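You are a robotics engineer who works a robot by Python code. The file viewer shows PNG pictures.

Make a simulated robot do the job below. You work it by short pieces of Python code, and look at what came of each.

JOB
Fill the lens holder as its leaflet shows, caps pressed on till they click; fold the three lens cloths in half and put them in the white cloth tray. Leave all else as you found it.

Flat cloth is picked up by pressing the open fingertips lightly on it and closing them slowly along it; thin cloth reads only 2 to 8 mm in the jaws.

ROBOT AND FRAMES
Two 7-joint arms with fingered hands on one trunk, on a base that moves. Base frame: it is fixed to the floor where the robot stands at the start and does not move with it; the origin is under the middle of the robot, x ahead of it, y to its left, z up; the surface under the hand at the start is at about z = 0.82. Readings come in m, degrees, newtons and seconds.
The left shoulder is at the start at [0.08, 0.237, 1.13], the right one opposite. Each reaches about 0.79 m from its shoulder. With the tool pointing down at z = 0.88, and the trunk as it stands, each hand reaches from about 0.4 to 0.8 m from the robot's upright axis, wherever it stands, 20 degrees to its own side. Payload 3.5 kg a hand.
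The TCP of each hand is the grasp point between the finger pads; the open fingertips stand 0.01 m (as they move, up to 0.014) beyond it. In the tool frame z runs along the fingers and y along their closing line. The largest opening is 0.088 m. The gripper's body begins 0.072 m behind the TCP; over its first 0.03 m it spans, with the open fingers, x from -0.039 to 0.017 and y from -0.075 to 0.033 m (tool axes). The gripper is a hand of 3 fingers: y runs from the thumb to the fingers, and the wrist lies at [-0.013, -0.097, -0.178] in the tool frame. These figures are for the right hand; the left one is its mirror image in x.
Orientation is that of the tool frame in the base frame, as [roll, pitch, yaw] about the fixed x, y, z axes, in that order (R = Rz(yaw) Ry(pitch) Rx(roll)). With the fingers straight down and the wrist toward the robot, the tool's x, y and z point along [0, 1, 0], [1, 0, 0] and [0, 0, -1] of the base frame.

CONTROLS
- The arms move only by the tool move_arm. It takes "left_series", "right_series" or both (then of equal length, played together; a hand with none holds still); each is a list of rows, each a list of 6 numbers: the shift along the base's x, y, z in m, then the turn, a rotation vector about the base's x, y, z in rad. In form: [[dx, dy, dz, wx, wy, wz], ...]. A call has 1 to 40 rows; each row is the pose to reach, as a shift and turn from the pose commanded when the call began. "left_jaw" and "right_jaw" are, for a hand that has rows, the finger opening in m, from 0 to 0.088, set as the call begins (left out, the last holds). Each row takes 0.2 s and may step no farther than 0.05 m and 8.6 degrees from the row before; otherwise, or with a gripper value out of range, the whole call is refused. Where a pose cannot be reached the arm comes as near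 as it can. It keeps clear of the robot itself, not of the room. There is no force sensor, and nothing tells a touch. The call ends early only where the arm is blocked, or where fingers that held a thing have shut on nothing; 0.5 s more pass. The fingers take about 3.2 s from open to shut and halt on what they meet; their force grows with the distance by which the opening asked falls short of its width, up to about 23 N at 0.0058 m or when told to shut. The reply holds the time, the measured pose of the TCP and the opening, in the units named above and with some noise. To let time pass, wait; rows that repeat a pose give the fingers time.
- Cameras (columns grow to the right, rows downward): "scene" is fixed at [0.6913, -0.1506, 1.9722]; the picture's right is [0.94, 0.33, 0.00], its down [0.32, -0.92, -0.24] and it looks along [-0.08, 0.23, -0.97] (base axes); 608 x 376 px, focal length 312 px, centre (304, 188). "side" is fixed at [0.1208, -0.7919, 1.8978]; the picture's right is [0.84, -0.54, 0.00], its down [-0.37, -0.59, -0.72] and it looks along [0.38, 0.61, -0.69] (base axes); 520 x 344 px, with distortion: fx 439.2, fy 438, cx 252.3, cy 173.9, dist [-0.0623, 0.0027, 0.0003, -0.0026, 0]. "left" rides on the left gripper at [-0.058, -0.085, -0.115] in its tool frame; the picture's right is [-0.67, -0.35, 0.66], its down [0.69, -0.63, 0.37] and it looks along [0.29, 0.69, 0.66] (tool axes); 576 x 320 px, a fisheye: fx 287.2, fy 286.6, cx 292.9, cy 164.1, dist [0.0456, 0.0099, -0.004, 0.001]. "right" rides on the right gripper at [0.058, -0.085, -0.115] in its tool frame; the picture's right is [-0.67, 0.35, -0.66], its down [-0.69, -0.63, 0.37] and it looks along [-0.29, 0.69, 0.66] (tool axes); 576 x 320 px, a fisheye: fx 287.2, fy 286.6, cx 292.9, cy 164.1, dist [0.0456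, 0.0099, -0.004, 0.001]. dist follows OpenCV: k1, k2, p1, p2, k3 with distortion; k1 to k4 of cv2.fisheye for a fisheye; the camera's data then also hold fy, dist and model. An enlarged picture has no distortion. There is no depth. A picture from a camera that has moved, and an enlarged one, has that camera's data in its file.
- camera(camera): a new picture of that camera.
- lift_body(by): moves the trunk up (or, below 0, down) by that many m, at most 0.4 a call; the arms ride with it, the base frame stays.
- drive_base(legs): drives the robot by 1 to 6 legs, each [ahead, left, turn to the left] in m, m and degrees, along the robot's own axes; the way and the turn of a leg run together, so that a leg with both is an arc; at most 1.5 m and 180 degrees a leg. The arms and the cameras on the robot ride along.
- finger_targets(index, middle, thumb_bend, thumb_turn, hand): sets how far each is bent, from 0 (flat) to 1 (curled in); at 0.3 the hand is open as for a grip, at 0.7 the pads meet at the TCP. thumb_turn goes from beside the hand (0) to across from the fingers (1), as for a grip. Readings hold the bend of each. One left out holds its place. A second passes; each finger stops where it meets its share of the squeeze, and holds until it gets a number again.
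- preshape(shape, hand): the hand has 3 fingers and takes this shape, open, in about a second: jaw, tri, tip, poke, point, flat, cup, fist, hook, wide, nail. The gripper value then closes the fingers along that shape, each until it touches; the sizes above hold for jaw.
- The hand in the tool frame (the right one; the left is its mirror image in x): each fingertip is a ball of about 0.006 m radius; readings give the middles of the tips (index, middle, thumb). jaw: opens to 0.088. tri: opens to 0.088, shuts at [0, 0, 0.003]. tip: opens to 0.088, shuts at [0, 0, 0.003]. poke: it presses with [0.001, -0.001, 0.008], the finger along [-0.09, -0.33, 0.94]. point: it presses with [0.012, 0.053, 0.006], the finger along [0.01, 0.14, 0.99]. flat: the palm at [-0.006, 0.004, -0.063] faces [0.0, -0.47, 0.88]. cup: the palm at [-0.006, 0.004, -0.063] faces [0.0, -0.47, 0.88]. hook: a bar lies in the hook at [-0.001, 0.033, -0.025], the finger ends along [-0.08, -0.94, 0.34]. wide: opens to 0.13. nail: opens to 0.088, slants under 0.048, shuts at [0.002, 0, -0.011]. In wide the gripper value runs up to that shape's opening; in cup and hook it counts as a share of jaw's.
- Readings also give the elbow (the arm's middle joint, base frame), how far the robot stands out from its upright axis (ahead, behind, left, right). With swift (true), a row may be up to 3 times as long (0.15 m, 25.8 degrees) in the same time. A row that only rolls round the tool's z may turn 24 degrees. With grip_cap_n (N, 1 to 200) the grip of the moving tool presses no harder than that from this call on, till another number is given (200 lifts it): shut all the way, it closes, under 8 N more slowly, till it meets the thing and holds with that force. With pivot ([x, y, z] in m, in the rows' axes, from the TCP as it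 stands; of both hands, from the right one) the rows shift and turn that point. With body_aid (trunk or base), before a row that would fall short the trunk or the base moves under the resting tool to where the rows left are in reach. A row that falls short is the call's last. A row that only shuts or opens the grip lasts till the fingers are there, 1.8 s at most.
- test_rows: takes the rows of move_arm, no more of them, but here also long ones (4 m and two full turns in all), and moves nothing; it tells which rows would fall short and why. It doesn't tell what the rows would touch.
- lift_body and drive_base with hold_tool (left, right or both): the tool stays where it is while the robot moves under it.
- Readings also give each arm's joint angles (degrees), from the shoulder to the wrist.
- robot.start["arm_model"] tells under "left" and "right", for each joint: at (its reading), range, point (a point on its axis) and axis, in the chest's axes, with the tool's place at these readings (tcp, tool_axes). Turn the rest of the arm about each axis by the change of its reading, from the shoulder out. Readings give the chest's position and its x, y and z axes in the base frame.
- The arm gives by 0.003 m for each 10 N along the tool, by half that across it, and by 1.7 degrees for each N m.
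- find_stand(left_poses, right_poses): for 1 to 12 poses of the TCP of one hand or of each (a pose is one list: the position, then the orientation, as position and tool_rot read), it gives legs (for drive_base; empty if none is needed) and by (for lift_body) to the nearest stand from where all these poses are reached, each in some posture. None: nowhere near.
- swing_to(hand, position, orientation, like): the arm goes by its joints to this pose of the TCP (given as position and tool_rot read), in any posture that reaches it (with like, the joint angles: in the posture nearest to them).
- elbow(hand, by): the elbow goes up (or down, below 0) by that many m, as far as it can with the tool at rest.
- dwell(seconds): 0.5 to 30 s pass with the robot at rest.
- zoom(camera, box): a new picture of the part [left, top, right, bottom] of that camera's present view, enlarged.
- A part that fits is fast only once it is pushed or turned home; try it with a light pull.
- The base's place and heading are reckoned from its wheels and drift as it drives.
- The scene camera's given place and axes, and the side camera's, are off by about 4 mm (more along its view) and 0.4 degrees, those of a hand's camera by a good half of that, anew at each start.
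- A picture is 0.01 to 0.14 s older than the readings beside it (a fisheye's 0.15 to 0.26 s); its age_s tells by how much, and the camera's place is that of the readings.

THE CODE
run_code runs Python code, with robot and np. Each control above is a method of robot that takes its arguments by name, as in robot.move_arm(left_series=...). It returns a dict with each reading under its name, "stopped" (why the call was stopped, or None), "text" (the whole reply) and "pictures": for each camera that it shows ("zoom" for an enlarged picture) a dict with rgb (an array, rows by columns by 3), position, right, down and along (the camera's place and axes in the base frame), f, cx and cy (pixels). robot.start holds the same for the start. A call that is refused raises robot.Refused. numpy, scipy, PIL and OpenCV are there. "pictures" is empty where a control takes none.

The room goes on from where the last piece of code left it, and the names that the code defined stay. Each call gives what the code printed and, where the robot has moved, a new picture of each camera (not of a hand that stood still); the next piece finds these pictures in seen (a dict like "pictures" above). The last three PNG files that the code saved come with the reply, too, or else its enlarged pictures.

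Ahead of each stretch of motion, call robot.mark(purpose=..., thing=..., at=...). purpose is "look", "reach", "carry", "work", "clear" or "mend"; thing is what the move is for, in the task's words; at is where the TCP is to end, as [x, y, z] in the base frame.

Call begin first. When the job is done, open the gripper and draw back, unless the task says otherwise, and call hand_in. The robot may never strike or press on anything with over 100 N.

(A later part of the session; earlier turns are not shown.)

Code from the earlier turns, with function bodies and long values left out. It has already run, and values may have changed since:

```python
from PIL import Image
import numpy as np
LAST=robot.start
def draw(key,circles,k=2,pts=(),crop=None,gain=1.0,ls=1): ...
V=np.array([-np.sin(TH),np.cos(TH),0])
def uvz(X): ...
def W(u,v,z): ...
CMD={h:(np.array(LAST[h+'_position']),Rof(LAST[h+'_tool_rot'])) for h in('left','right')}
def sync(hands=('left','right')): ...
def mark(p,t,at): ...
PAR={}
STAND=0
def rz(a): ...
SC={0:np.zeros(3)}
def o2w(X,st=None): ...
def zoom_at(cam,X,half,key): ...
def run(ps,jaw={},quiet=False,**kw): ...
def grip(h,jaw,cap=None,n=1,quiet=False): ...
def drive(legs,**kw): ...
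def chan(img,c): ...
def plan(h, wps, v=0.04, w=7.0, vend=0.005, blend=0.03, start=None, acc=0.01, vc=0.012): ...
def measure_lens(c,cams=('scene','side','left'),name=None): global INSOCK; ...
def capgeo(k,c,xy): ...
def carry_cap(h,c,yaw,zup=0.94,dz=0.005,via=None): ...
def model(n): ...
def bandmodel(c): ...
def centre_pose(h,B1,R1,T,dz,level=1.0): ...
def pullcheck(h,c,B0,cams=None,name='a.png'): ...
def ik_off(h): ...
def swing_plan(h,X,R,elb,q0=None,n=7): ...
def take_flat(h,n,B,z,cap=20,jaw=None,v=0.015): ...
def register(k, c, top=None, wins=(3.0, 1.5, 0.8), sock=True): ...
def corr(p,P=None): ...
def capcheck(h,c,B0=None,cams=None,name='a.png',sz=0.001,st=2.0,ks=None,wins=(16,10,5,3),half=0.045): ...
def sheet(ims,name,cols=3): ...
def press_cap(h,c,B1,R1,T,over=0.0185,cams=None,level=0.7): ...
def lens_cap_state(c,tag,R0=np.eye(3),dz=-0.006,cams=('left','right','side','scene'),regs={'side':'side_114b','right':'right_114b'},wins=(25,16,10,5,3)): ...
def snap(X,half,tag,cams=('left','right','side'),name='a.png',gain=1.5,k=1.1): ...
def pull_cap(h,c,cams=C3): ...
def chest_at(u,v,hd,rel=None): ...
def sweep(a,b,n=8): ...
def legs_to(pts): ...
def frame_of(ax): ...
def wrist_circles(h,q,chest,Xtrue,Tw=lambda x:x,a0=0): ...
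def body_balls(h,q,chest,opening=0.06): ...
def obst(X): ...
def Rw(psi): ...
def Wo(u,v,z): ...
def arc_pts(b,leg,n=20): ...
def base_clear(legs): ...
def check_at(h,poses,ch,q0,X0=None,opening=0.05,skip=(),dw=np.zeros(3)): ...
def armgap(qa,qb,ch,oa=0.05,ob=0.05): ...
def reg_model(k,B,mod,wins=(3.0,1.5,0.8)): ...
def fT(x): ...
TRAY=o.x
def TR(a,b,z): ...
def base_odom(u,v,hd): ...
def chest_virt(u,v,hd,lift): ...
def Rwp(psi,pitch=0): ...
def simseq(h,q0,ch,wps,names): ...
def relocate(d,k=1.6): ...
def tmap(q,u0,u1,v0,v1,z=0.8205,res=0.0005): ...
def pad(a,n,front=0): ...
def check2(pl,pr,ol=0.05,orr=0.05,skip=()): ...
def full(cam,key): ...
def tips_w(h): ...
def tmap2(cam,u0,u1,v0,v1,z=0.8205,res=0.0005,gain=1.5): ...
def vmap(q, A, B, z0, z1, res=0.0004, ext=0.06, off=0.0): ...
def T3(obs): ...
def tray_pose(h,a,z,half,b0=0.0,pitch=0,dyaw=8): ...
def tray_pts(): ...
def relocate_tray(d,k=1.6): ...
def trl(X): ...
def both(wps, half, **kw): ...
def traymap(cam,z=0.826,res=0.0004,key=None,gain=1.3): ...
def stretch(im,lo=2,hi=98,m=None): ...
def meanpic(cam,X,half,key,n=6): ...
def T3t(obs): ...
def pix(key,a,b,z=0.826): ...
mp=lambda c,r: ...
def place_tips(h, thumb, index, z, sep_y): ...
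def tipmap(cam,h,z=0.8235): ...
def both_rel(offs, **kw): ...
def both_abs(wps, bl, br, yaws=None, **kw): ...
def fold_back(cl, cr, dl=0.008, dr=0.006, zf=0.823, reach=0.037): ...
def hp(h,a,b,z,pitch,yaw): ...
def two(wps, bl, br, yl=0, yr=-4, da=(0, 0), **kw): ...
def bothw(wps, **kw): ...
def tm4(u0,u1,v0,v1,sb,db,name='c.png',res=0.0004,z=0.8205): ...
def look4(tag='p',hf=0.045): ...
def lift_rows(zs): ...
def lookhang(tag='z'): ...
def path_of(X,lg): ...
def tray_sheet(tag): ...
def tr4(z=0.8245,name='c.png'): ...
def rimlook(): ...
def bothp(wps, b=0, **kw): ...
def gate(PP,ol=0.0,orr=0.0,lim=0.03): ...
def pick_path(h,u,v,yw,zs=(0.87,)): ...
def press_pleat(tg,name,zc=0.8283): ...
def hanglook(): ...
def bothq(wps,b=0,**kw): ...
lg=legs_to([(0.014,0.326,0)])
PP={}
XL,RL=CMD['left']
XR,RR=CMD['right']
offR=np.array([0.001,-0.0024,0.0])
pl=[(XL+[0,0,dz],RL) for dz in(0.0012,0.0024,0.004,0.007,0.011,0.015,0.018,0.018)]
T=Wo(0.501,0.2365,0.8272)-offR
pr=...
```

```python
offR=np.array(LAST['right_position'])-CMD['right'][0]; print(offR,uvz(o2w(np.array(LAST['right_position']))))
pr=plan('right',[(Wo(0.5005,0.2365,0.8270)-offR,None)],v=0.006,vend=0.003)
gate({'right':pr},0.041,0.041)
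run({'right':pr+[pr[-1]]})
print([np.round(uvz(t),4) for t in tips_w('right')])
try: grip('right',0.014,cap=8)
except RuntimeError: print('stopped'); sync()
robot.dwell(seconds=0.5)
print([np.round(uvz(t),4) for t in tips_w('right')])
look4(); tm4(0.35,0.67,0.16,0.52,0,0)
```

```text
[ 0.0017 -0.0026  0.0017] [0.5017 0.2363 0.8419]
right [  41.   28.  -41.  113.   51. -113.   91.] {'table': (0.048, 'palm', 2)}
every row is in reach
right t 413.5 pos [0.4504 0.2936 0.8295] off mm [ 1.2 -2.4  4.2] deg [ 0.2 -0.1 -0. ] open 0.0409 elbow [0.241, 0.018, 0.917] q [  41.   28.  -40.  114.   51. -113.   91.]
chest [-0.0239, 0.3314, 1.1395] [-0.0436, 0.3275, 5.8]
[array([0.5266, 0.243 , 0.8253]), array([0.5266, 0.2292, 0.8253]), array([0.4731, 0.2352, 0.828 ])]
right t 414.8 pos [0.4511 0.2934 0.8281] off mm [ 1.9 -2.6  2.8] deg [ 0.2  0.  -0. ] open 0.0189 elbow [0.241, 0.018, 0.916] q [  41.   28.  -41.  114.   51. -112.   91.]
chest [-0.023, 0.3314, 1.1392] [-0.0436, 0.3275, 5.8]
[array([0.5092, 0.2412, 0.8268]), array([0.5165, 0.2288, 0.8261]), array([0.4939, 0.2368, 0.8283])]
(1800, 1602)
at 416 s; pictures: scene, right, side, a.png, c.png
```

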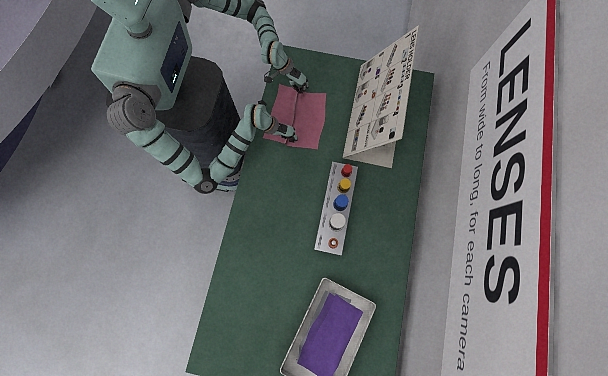

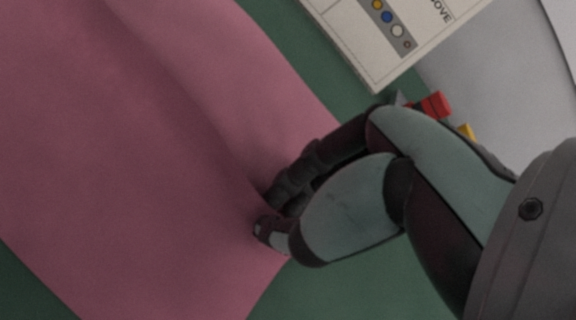

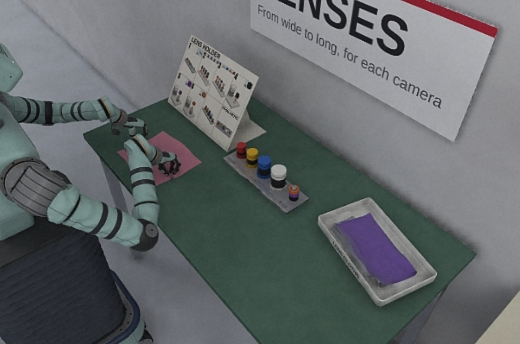

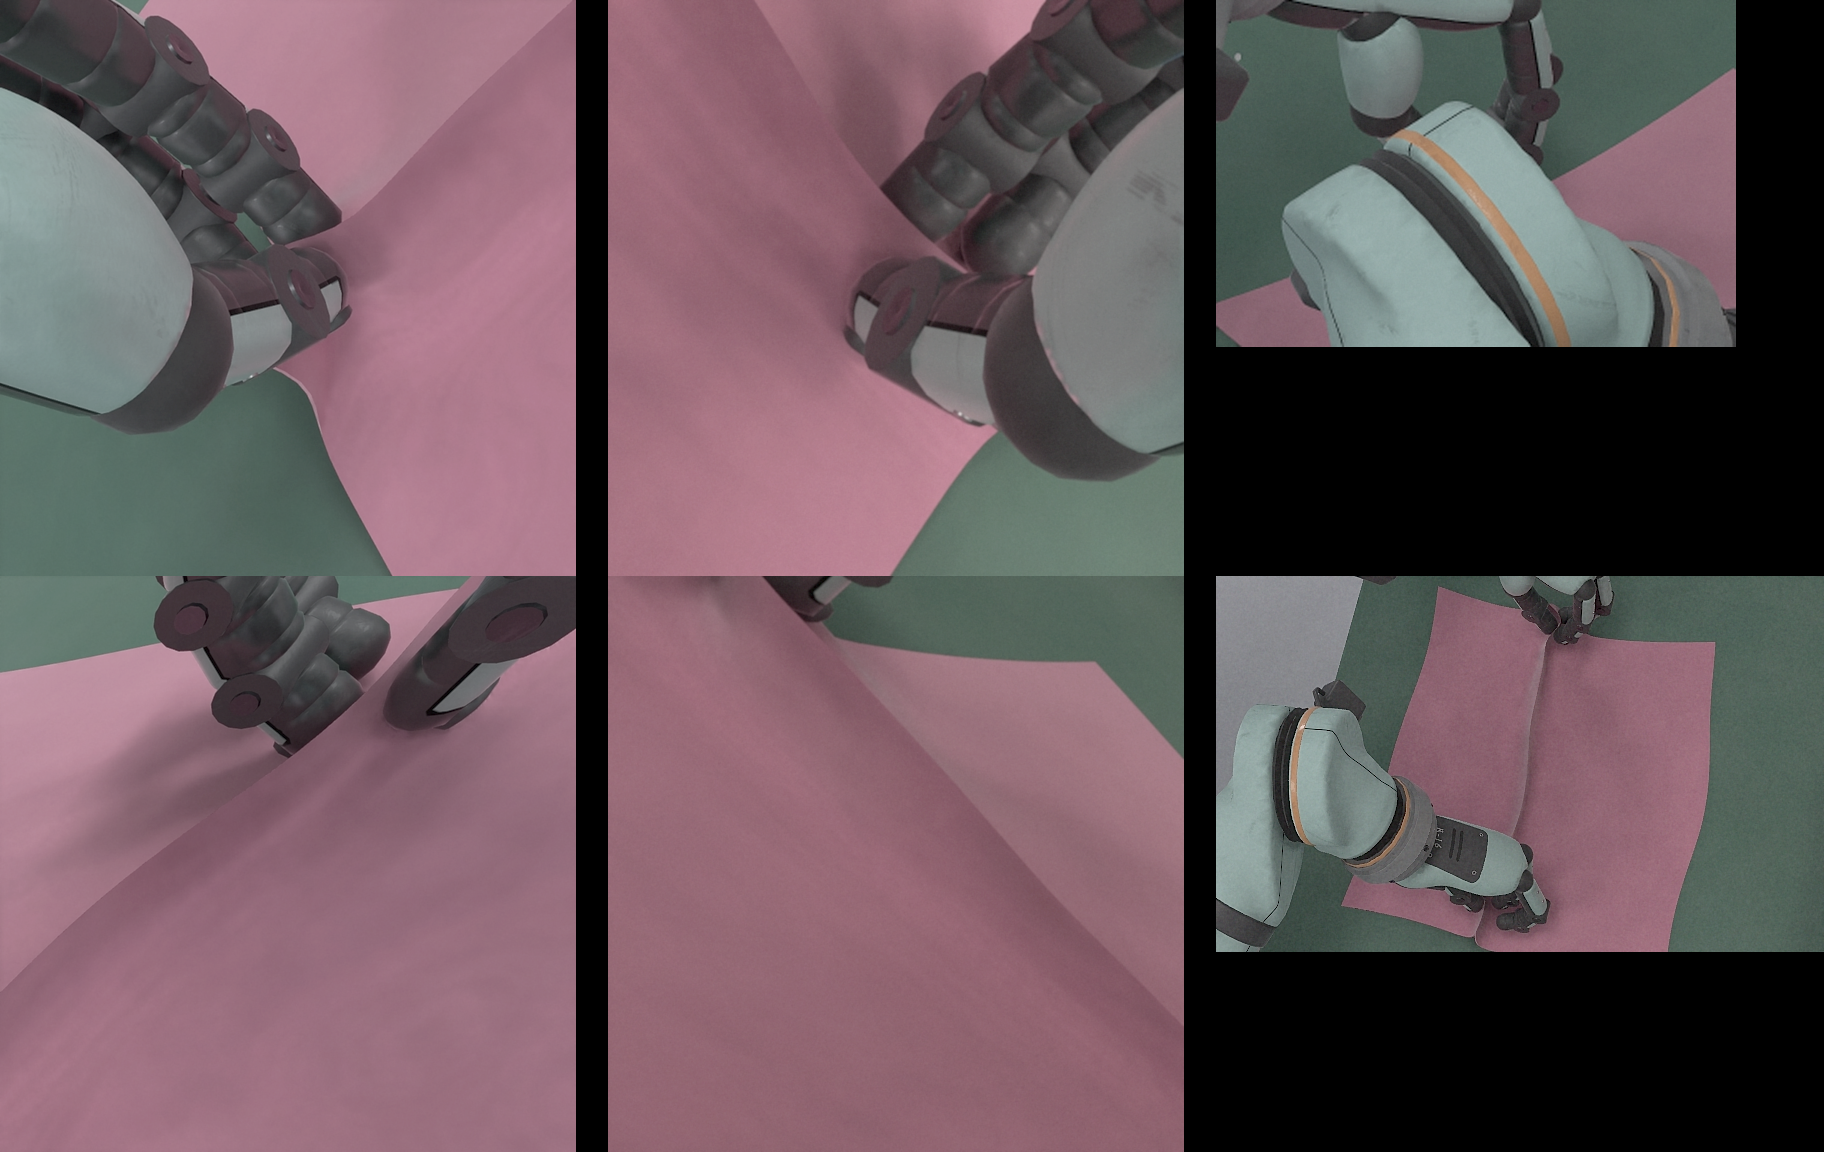

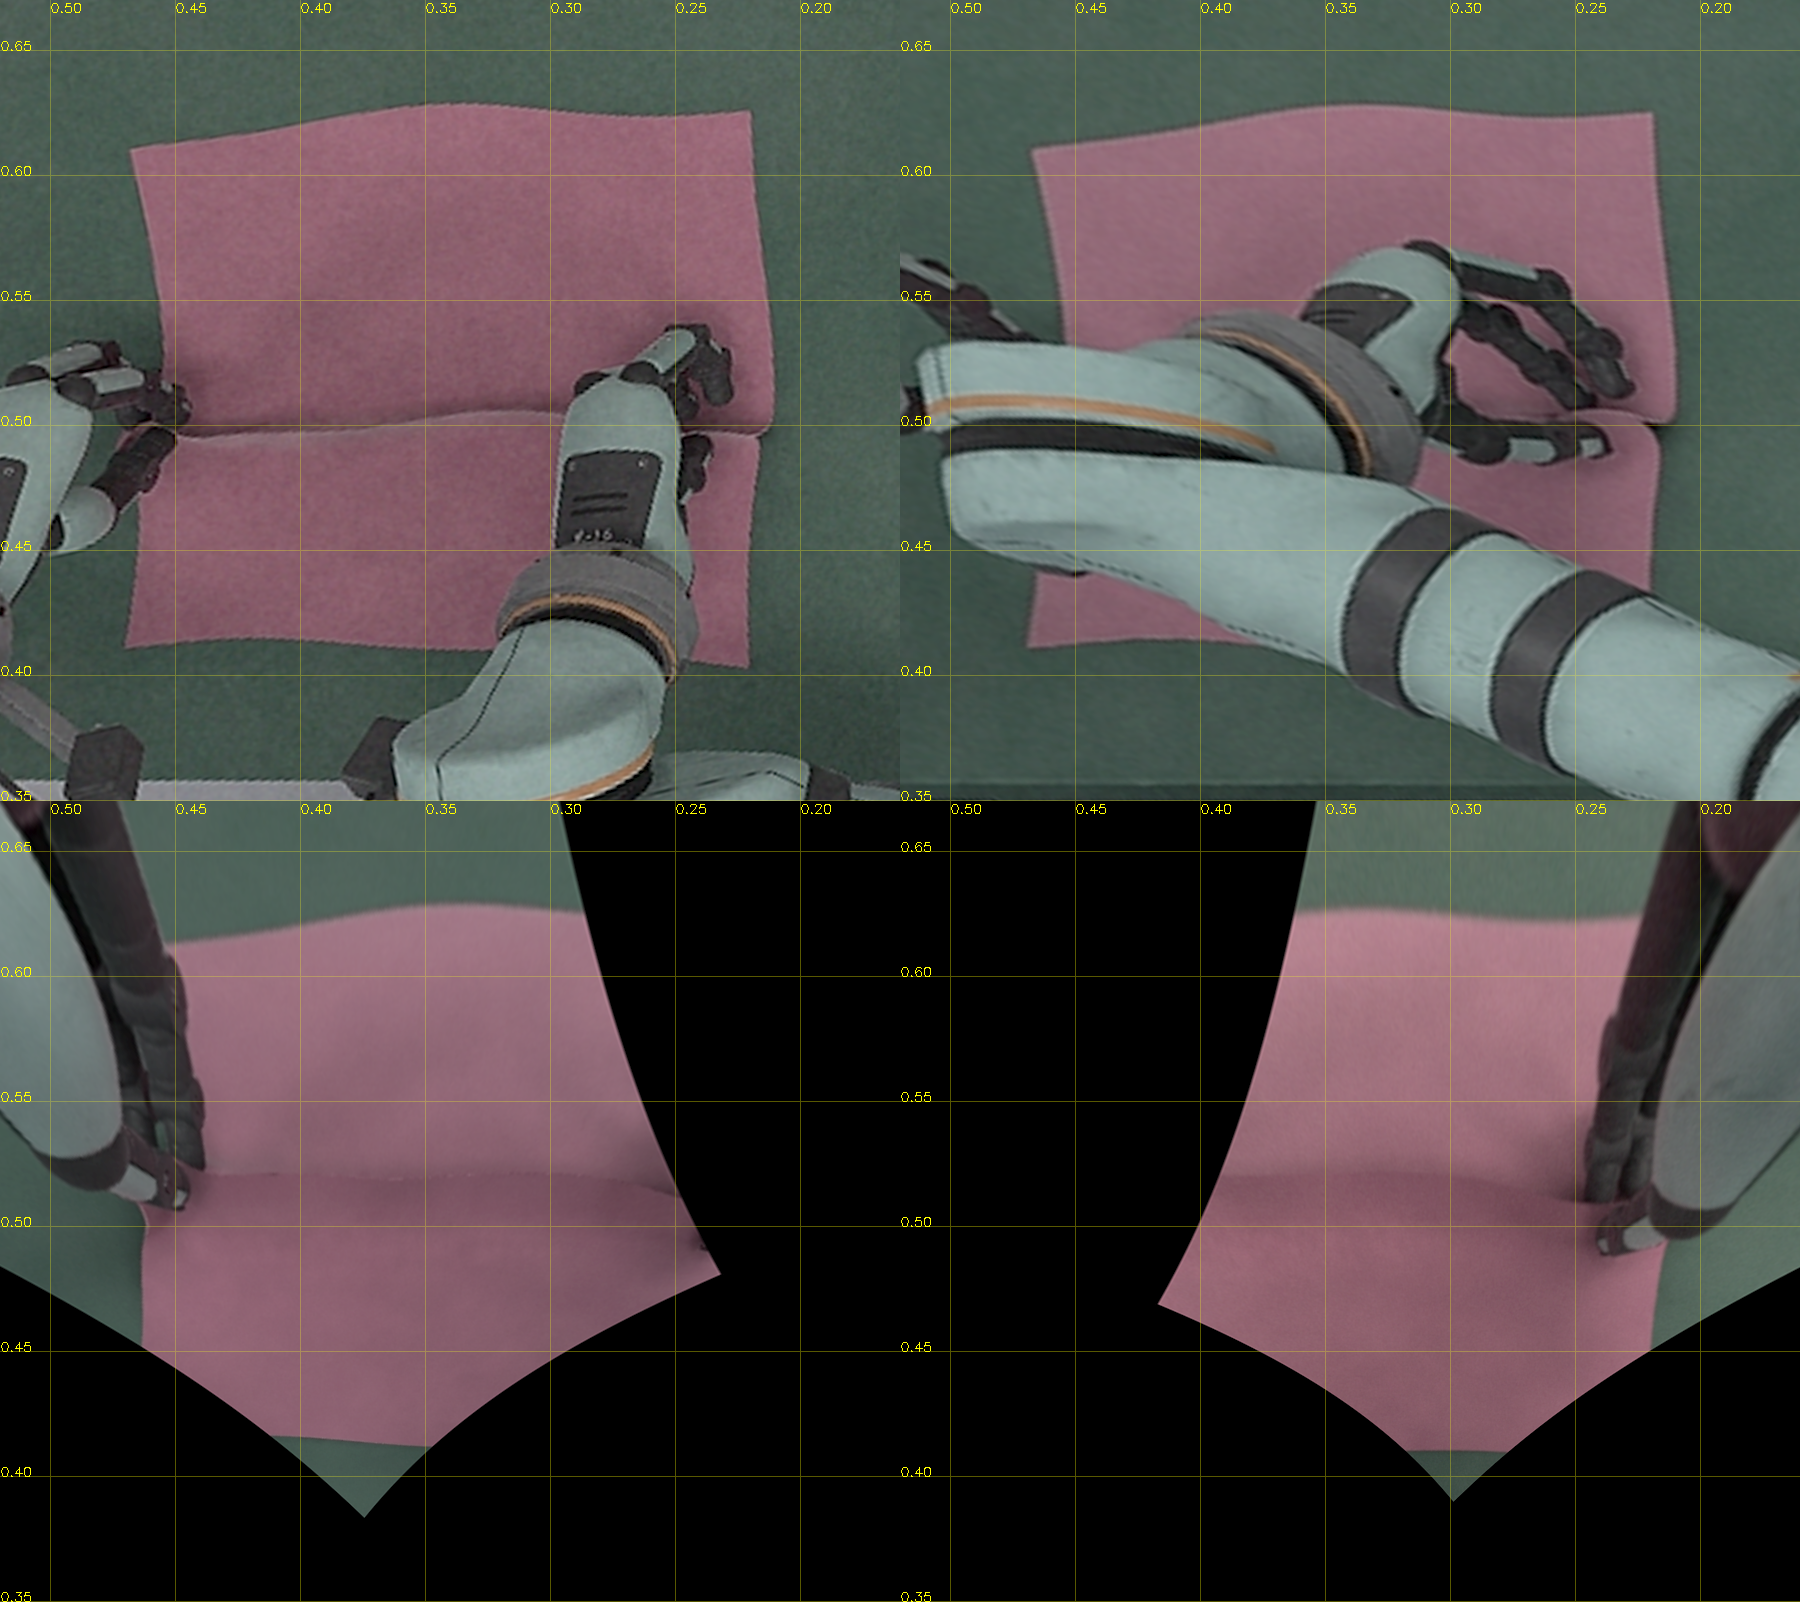

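```python
mark('work','pink lens cloth',W(0.505,0.2365,0.985))
try: grip('right',0.0,cap=10)
except RuntimeError: print('stopped'); sync()
XL,RL=CMD['left']; XR,RR=CMD['right']; z0=XR[2]; zl=XL[2]-0.002
zs=[z0+d for d in(0.0012,0.0024,0.0036,0.005,0.008,0.013,0.02,0.03,0.042,0.056,0.072,0.088,0.104,0.12,0.135,0.147,0.155,0.158,0.158)]
PP={'right':[(np.array([*XR[:2],z]),RR) for z in zs],'left':[(np.array([*XL[:2],max(z,zl)+0.002]),RL) for z in zs]}
gate(PP)
try: run(PP)
except RuntimeError: print('stopped'); sync()
hanglook()
```

```text
right t 416.8 pos [0.4509 0.2929 0.8287] off mm [ 1.7 -3.1  3.4] deg [ 0.2  0.  -0. ] open 0.0073 elbow [0.241, 0.018, 0.917] q [  41.   28.  -40.  114.   51. -113.   91.]
chest [-0.0233, 0.3311, 1.1393] [-0.0436, 0.3275, 5.8]
left [  60.   40.  -32.  122.   91. -137.  111.] {}
right [  58.   27.  -29.  120.   94. -155.  119.] {'table': (0.05, 'palm', 0)}
every row is in reach
right t 421.1 pos [0.451  0.2936 0.9855] off mm [ 1.8 -2.4  2.2] deg [ 0.3  0.2 -0. ] open 0.0049 elbow [0.32, 0.022, 1.017] q [  63.   35.  -36.  121.   93. -142.  118.]
left t 421.1 pos [0.433 0.497 0.985] off mm [ 0.  -0.1 -0.3] deg [ 0.1  0.1 -0.1] open 0.0056 elbow [0.234, 0.731, 1.018] q [  60.   40.  -33.  123.   92. -137.  111.]
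chest [-0.0226, 0.3313, 1.1391] [-0.0436, 0.3275, 5.8]
at 423 s; pictures: scene, right, left, side, a.png
```

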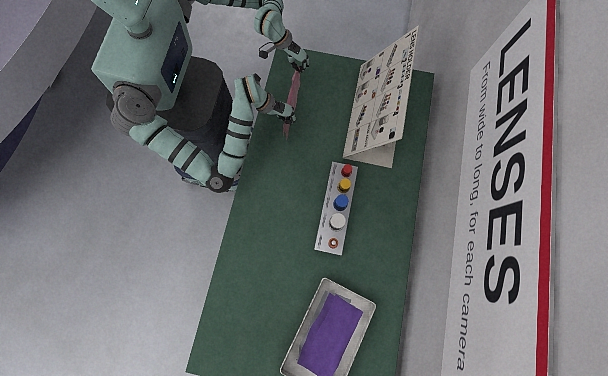

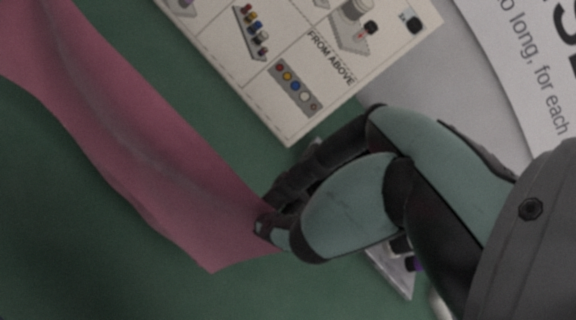

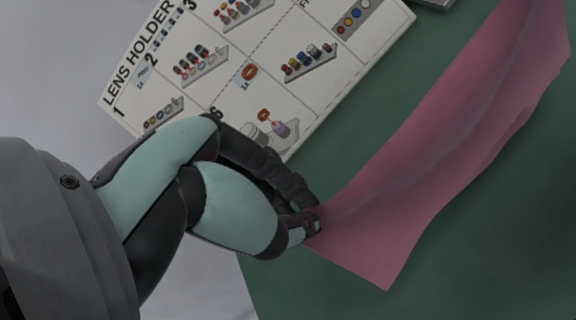

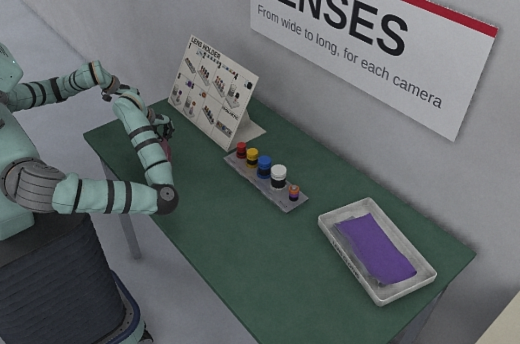

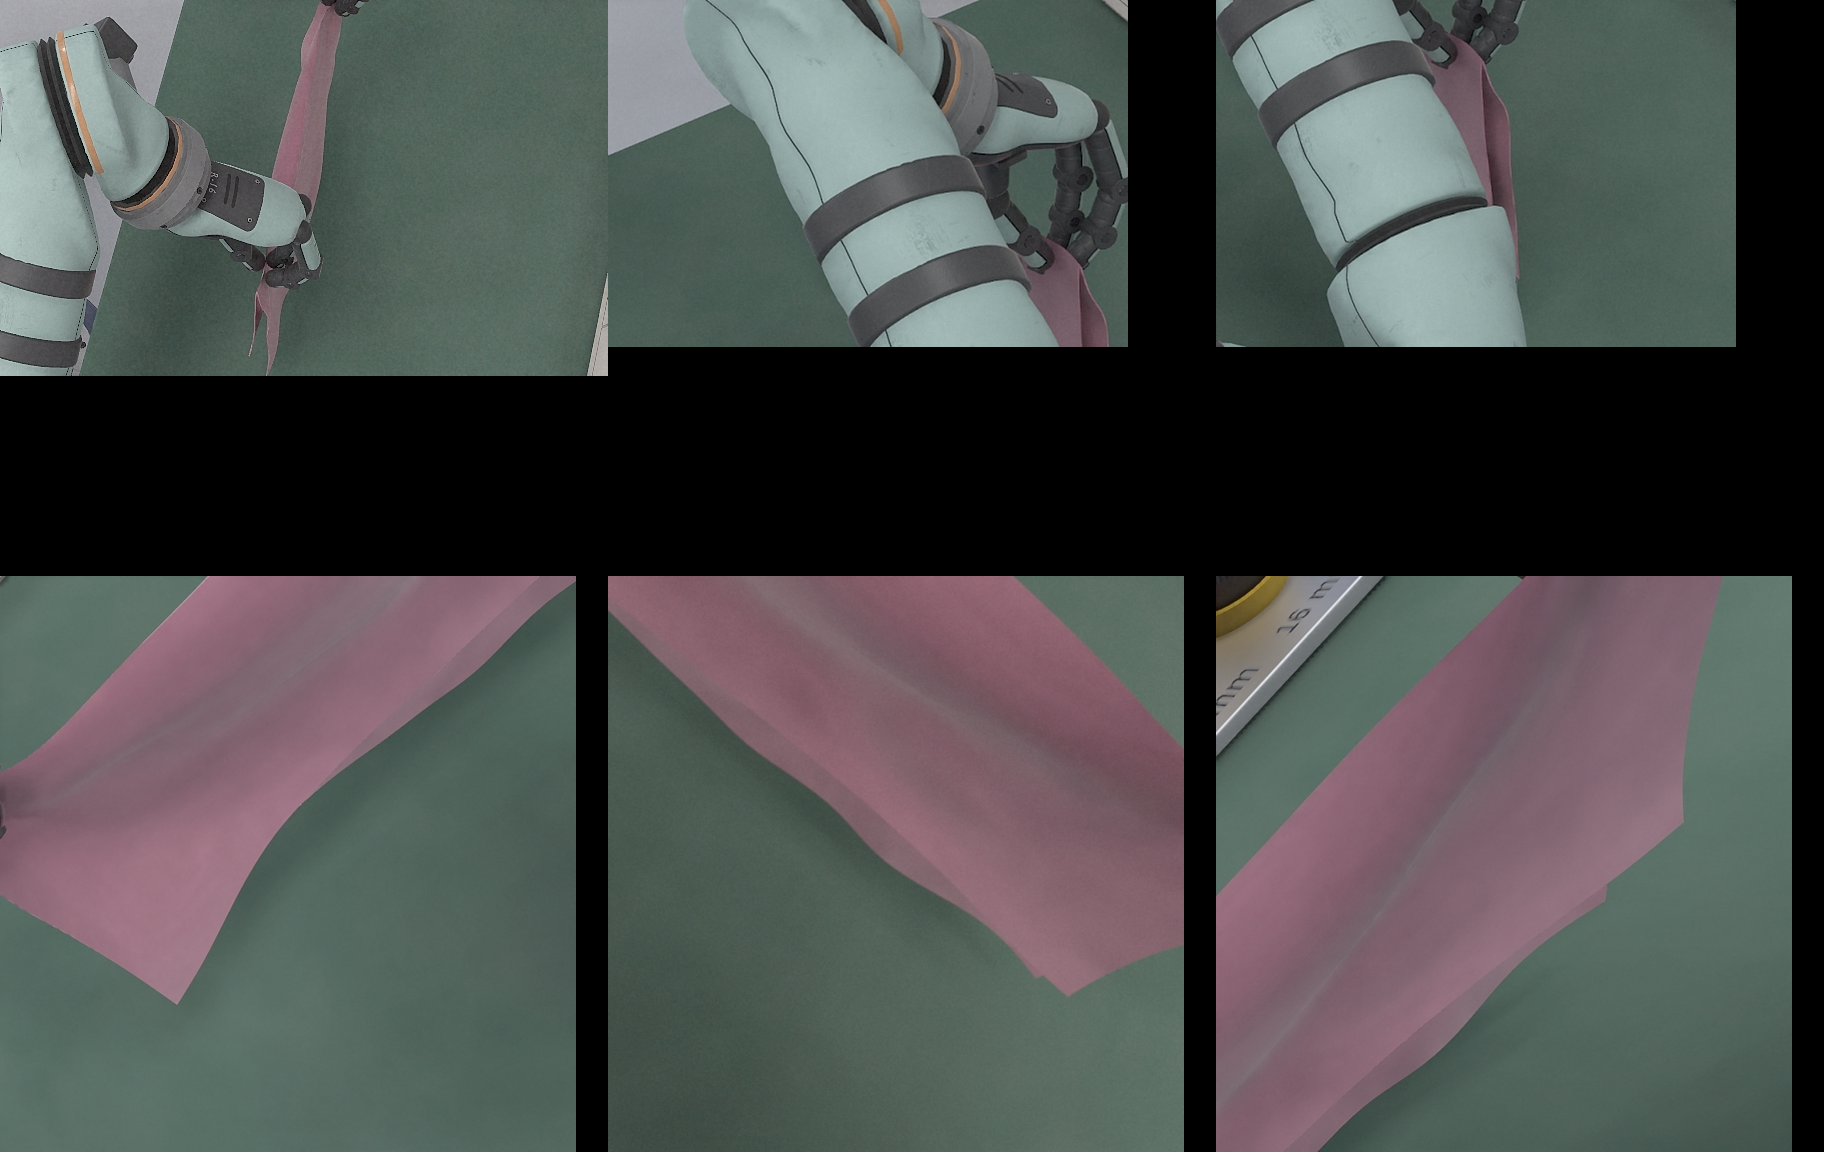

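```python
print('R near',T3([('y4',(460,420)),('y5',(467,246))]),'R far',T3([('y4',(428,401)),('y5',(390,324))]))
for h in('left','right'): print(h,np.round(uvz(o2w(np.array(LAST[h+'_position']))),4))
lg=legs_to([(0.099,-0.2585,-14.2)]); print(lg); base_clear(lg)
for X in (CMD['left'][0],CMD['right'][0],np.array(LAST['right_elbow'])):
    o=path_of(X,lg); print([tuple(map(float,p)) for p in o[::max(1,len(o)//6)]])
    assert max(p[0] for p in o)<0.62
mark('carry','pink lens cloth',TR(-0.235,-0.10,0.985))
drive(lg); robot.dwell(seconds=0.5)
tray_sheet('s9')
```

```text
R near (array([0.492, 0.213, 0.881]), [0.0008, 0.0008]) R far (array([0.501, 0.214, 0.849]), [0.0007, 0.0007])
left [0.5023 0.4408 0.985 ]
right [0.5007 0.2367 0.9855]
[[0.15697416275597667, -0.5631155232896004, -14.483034209461763]]
[ 0.099 -0.259  0.   ] -14.2 0.09407707711540472
[(0.502, 0.441, 0.985), (0.53, 0.332, 0.985), (0.554, 0.222, 0.985), (0.573, 0.111, 0.985), (0.588, -0.0, 0.985), (0.598, -0.112, 0.985), (0.604, -0.225, 0.985)]
[(0.499, 0.239, 0.983), (0.519, 0.131, 0.983), (0.535, 0.021, 0.983), (0.546, -0.089, 0.983), (0.553, -0.199, 0.983), (0.555, -0.309, 0.983), (0.553, -0.42, 0.983)]
[(0.344, -0.021, 1.017), (0.354, -0.123, 1.017), (0.359, -0.226, 1.017), (0.361, -0.329, 1.017), (0.358, -0.431, 1.017), (0.352, -0.534, 1.017), (0.341, -0.636, 1.017)]
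left t 425.7 pos [ 0.5947 -0.1885  0.9851] off mm [0. 0. 0.] deg [0. 0. 0.] open 0.0056 elbow [0.464, 0.093, 1.018] q [  60.   40.  -33.  123.   92. -137.  111.]
right t 425.7 pos [ 0.5584 -0.3895  0.9847] off mm [0. 0. 0.] deg [0. 0. 0.] open 0.0049 elbow [0.361, -0.615, 1.018] q [  63.   35.  -36.  121.   93. -142.  118.]
chest [0.1121, -0.2299, 1.1391] [0.0935, -0.2247, -9.3]
left [-0.2361  0.117   0.9851]
right [-0.2416 -0.0872  0.9847]
at 427 s; pictures: scene, right, left, side, a.png
```

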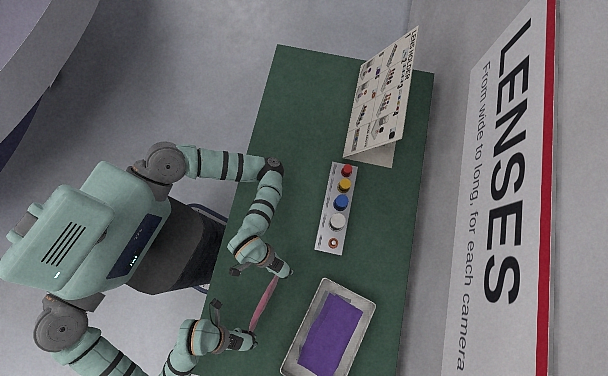

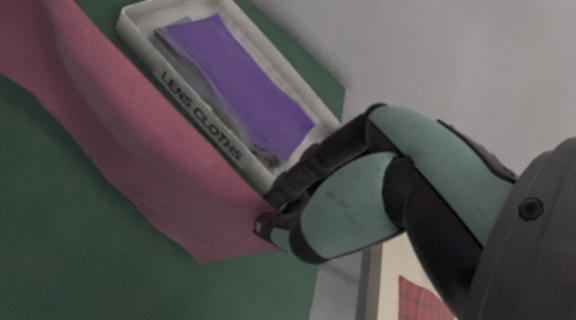

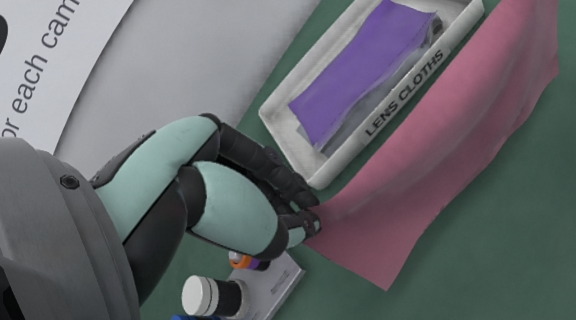

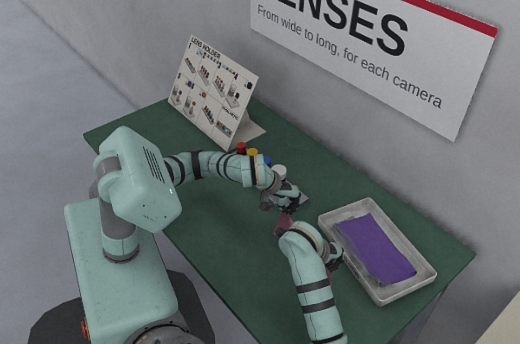

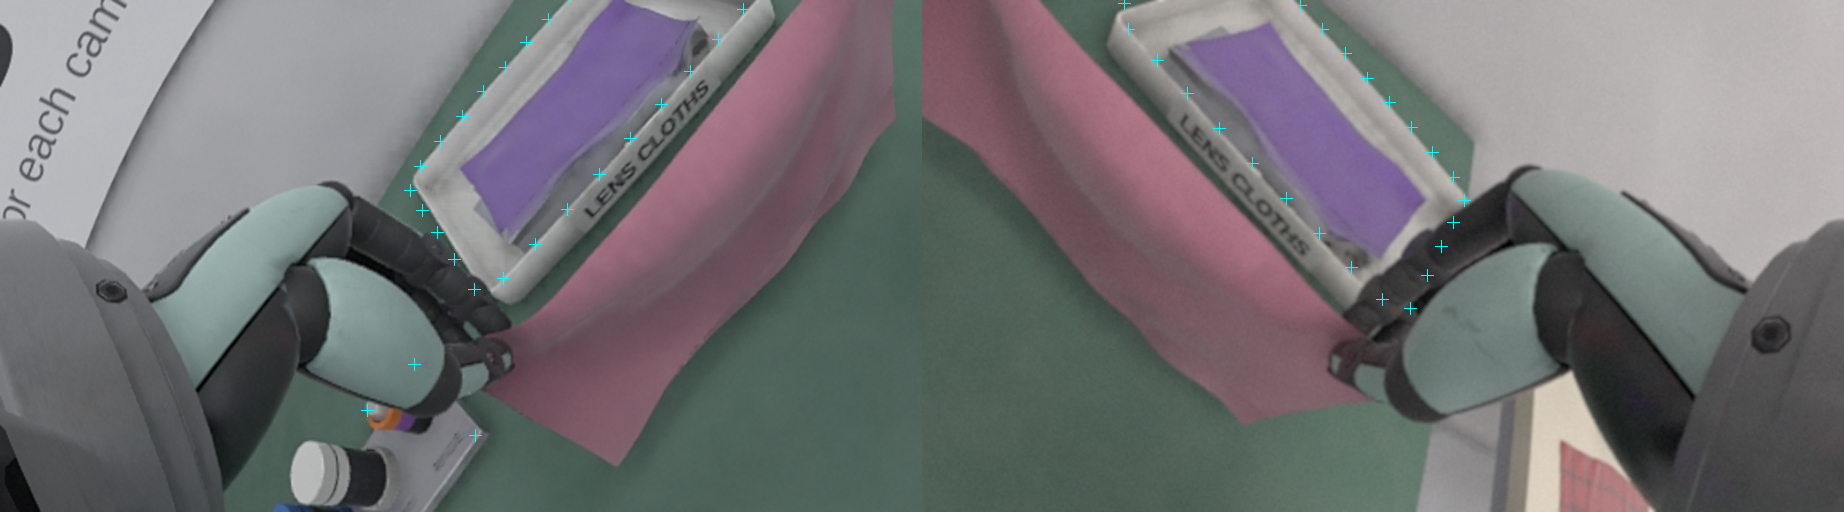

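```python
Image.fromarray(np.hstack([traymap(c,z=0.8525) for c in('left','right')])).save('c.png')
hanglook()
```

```text
at 427 s; pictures: c.png, a.png
```

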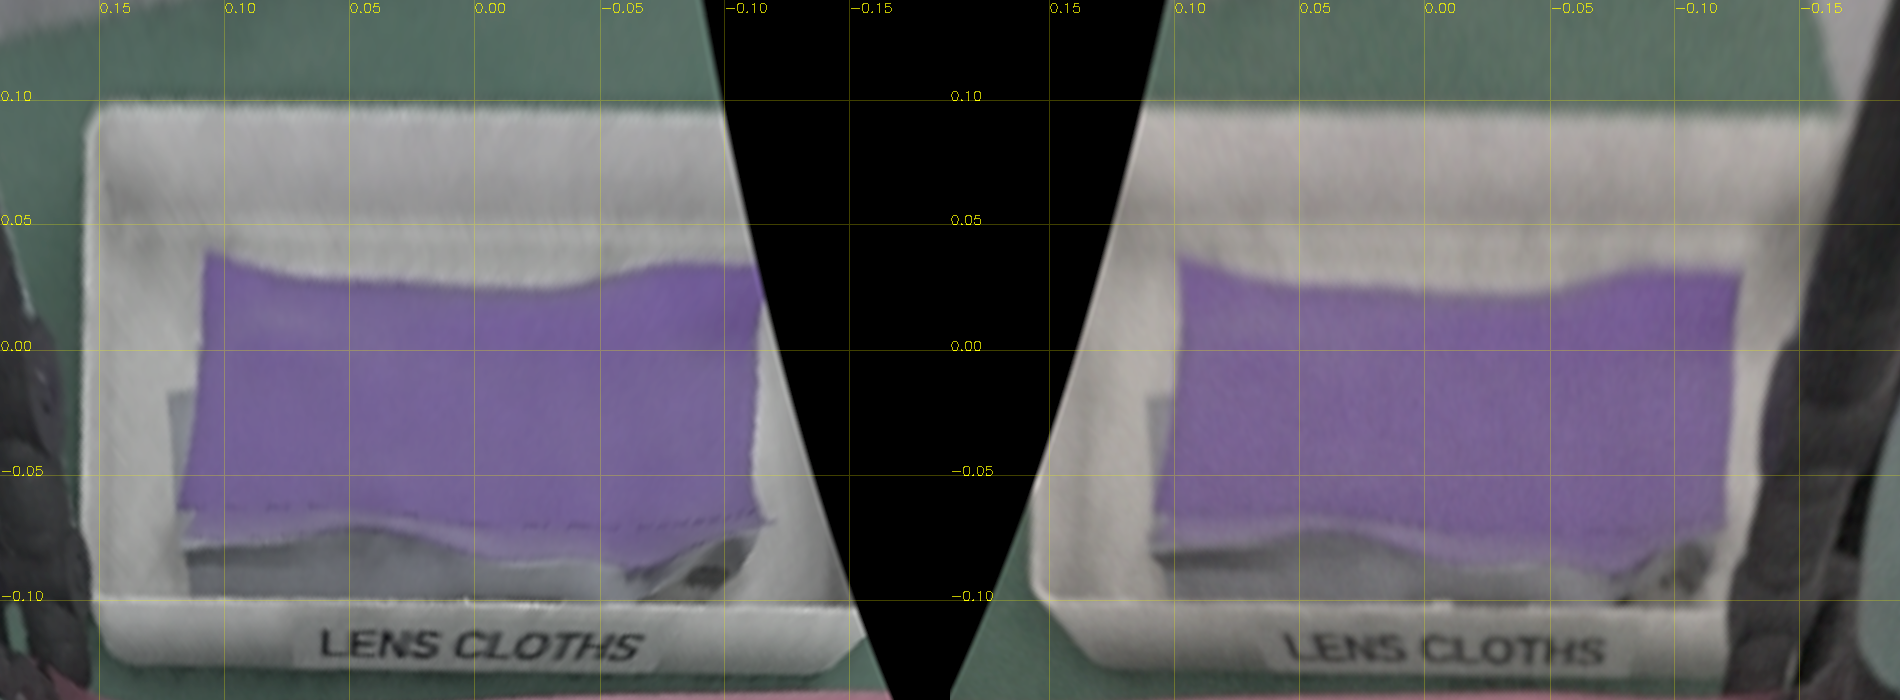

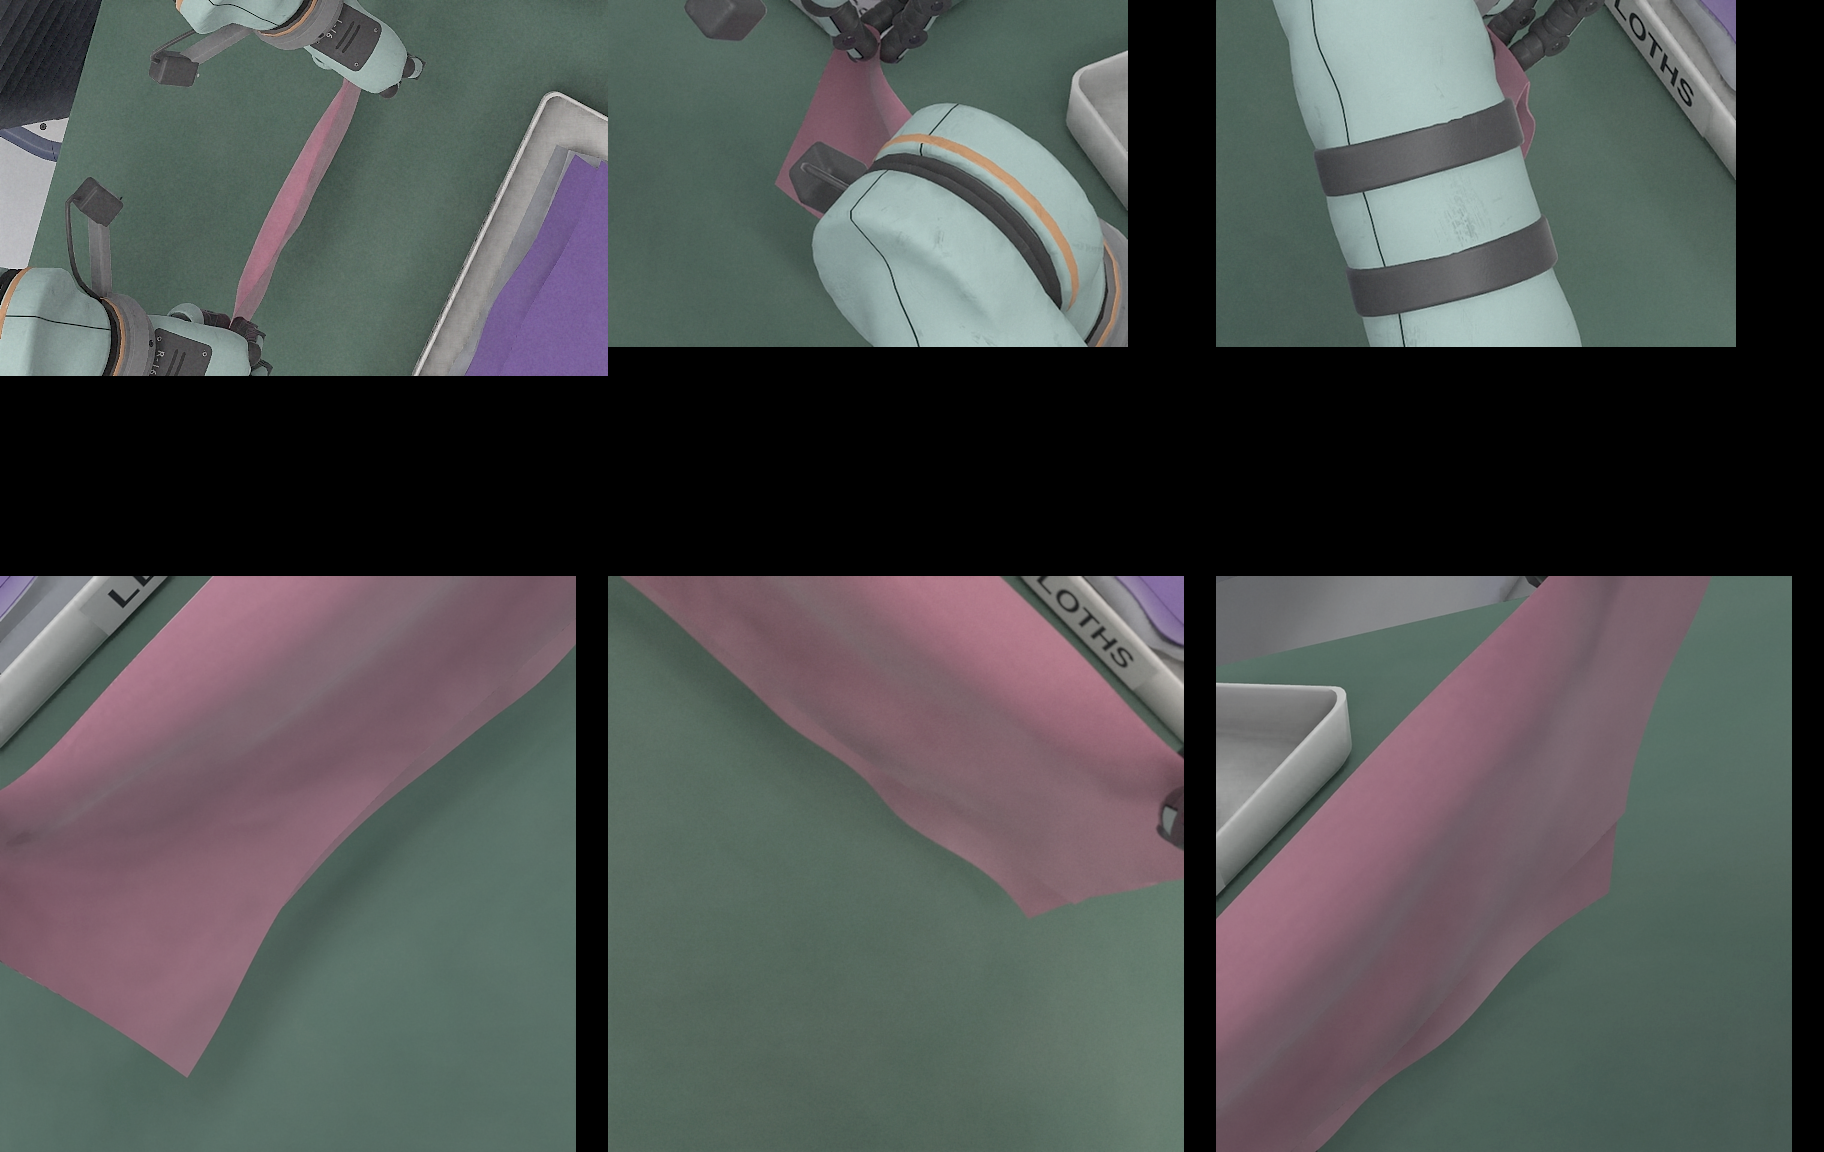

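```python
print('L near',T3t([('y3',(187,501)),('y1',(168,185))]))
s=PAR['stand_%d'%STAND]; C=np.array([TRAY[0],TRAY[1],0]); dl=rz(TRAY[2])@[-0.0038,-0.0068,0]; th=np.radians(0.9)
n=C+rz(th)@(np.array(SC[STAND])+[s[0],s[1],0]-C-dl)-np.array(SC[STAND]); s[0],s[1],s[2]=n[0],n[1],s[2]+th
Image.fromarray(np.hstack([traymap(c,z=0.8525) for c in('left','right')])).save('b.png')
for h in('left','right'): print(h,np.round(trl(o2w(CMD[h][0])),4))
PP=bothq([(-0.15,0.997,0,0),(-0.074,0.997,0,0),(-0.069,0.968,0,0),(-0.063,0.933,3,0)],b=0.006,v=0.02,vend=0.005,blend=0.018,vc=0.012)
print(len(PP['left'])); gate(PP)
```

```text
L near (array([-0.2714,  0.1351,  0.8958]), [0.0002, 0.0002])
left [-0.2342  0.1201  0.9851]
right [-0.2365 -0.0841  0.9847]
15
left [ 66.  27. -33.  79.  57. -97.  69.] {}
right [ 67.  25. -32.  78.  57. -98.  68.] {}
every row is in reach
at 427 s; pictures: scene, side, b.png
```

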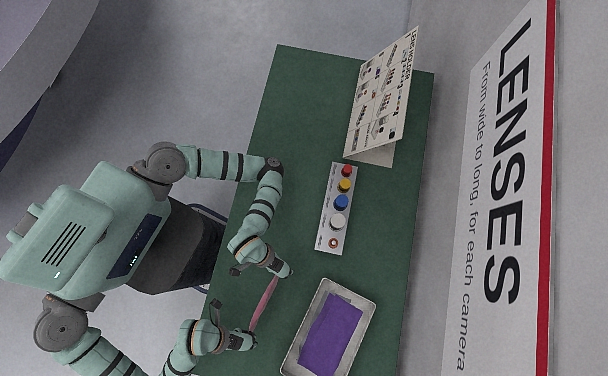

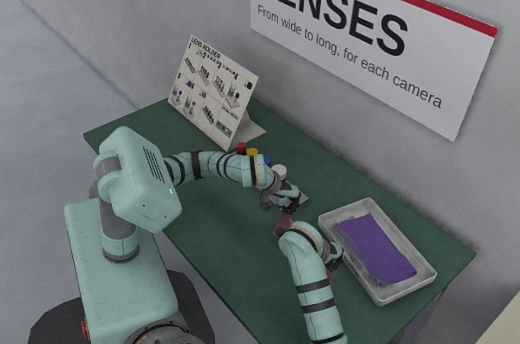

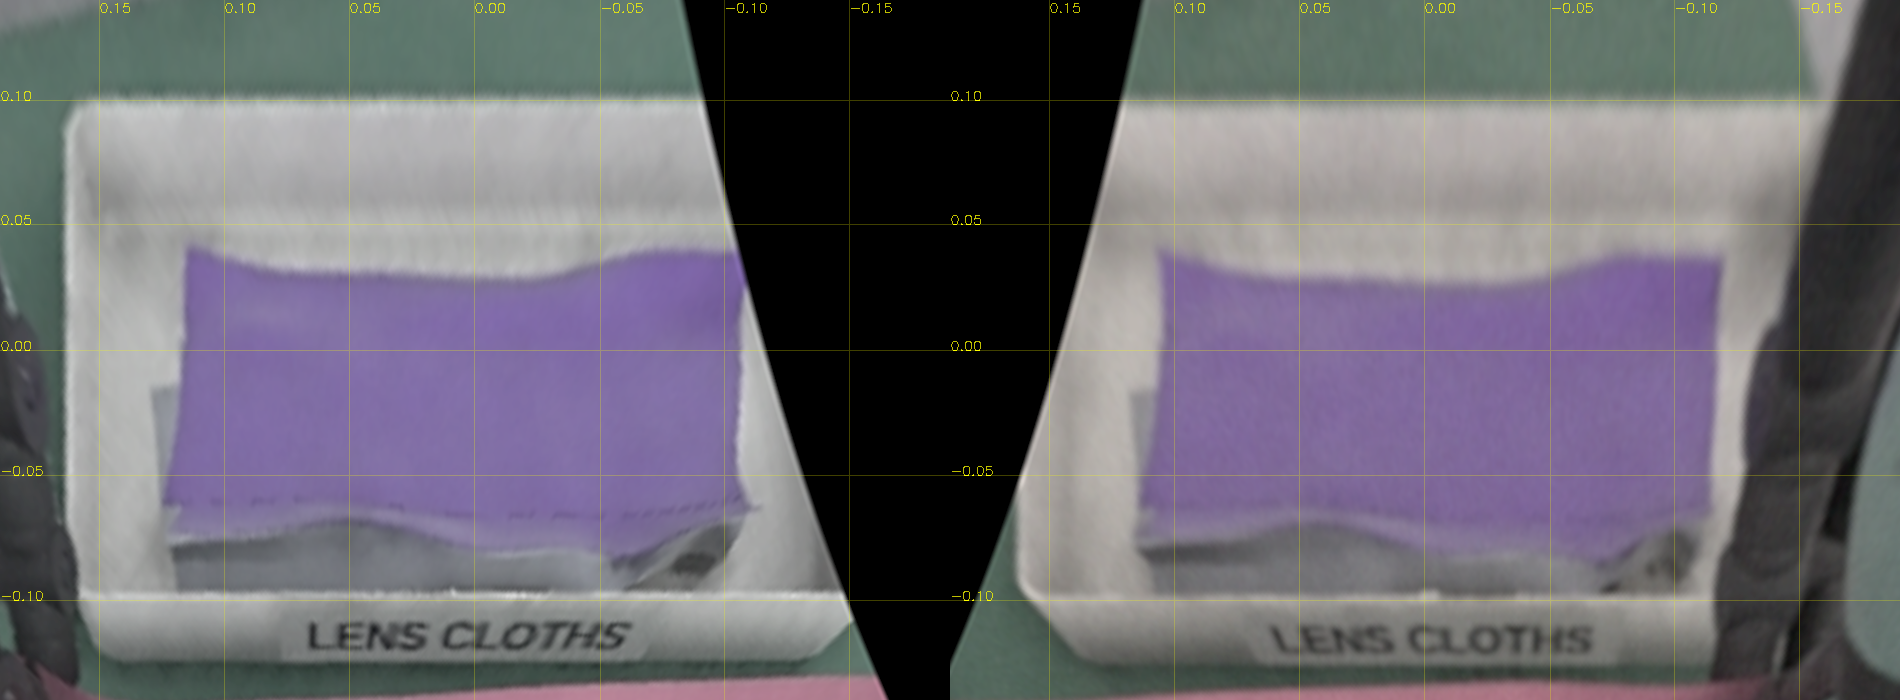

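```python
mark('carry','pink lens cloth',TR(0.026,-0.096,0.856))
run({h:PP[h]+[PP[h][-1]] for h in PP})
ks=[]
for cam,X,hf in (('scene',TR(-0.05,0,0.85),0.13),('side',TR(-0.06,0.11,0.85),0.06),('side',TR(-0.055,-0.115,0.85),0.06),('left',TR(-0.065,0.08,0.84),0.06),('right',TR(-0.06,-0.09,0.84),0.06),('left',TR(-0.06,-0.07,0.84),0.07)):
    kk='y%d'%len(ks)
    if zoom_at(cam,X,hf,kk) is not None: ks.append(kk)
sheet([draw(k,[],gain=1.5,k=1.0) for k in ks],'a.png',3)
```

```text
left t 430.9 pos [ 0.7621 -0.2262  0.9329] off mm [ 0.6  2.7 -0.3] deg [-0.1  0.2 -0.2] open 0.0056 elbow [0.481, 0.017, 1.019] q [ 66.  27. -33.  79.  58. -97.  69.]
right t 430.9 pos [ 0.7273 -0.4277  0.9335] off mm [-0.2  2.6  0.7] deg [ 0.2 -0.1 -0.2] open 0.0049 elbow [0.383, -0.569, 1.015] q [ 66.  26. -32.  79.  57. -98.  69.]
chest [0.1129, -0.2257, 1.1388] [0.0956, -0.224, -9.2]
at 431 s; pictures: scene, right, left, side, a.png
```

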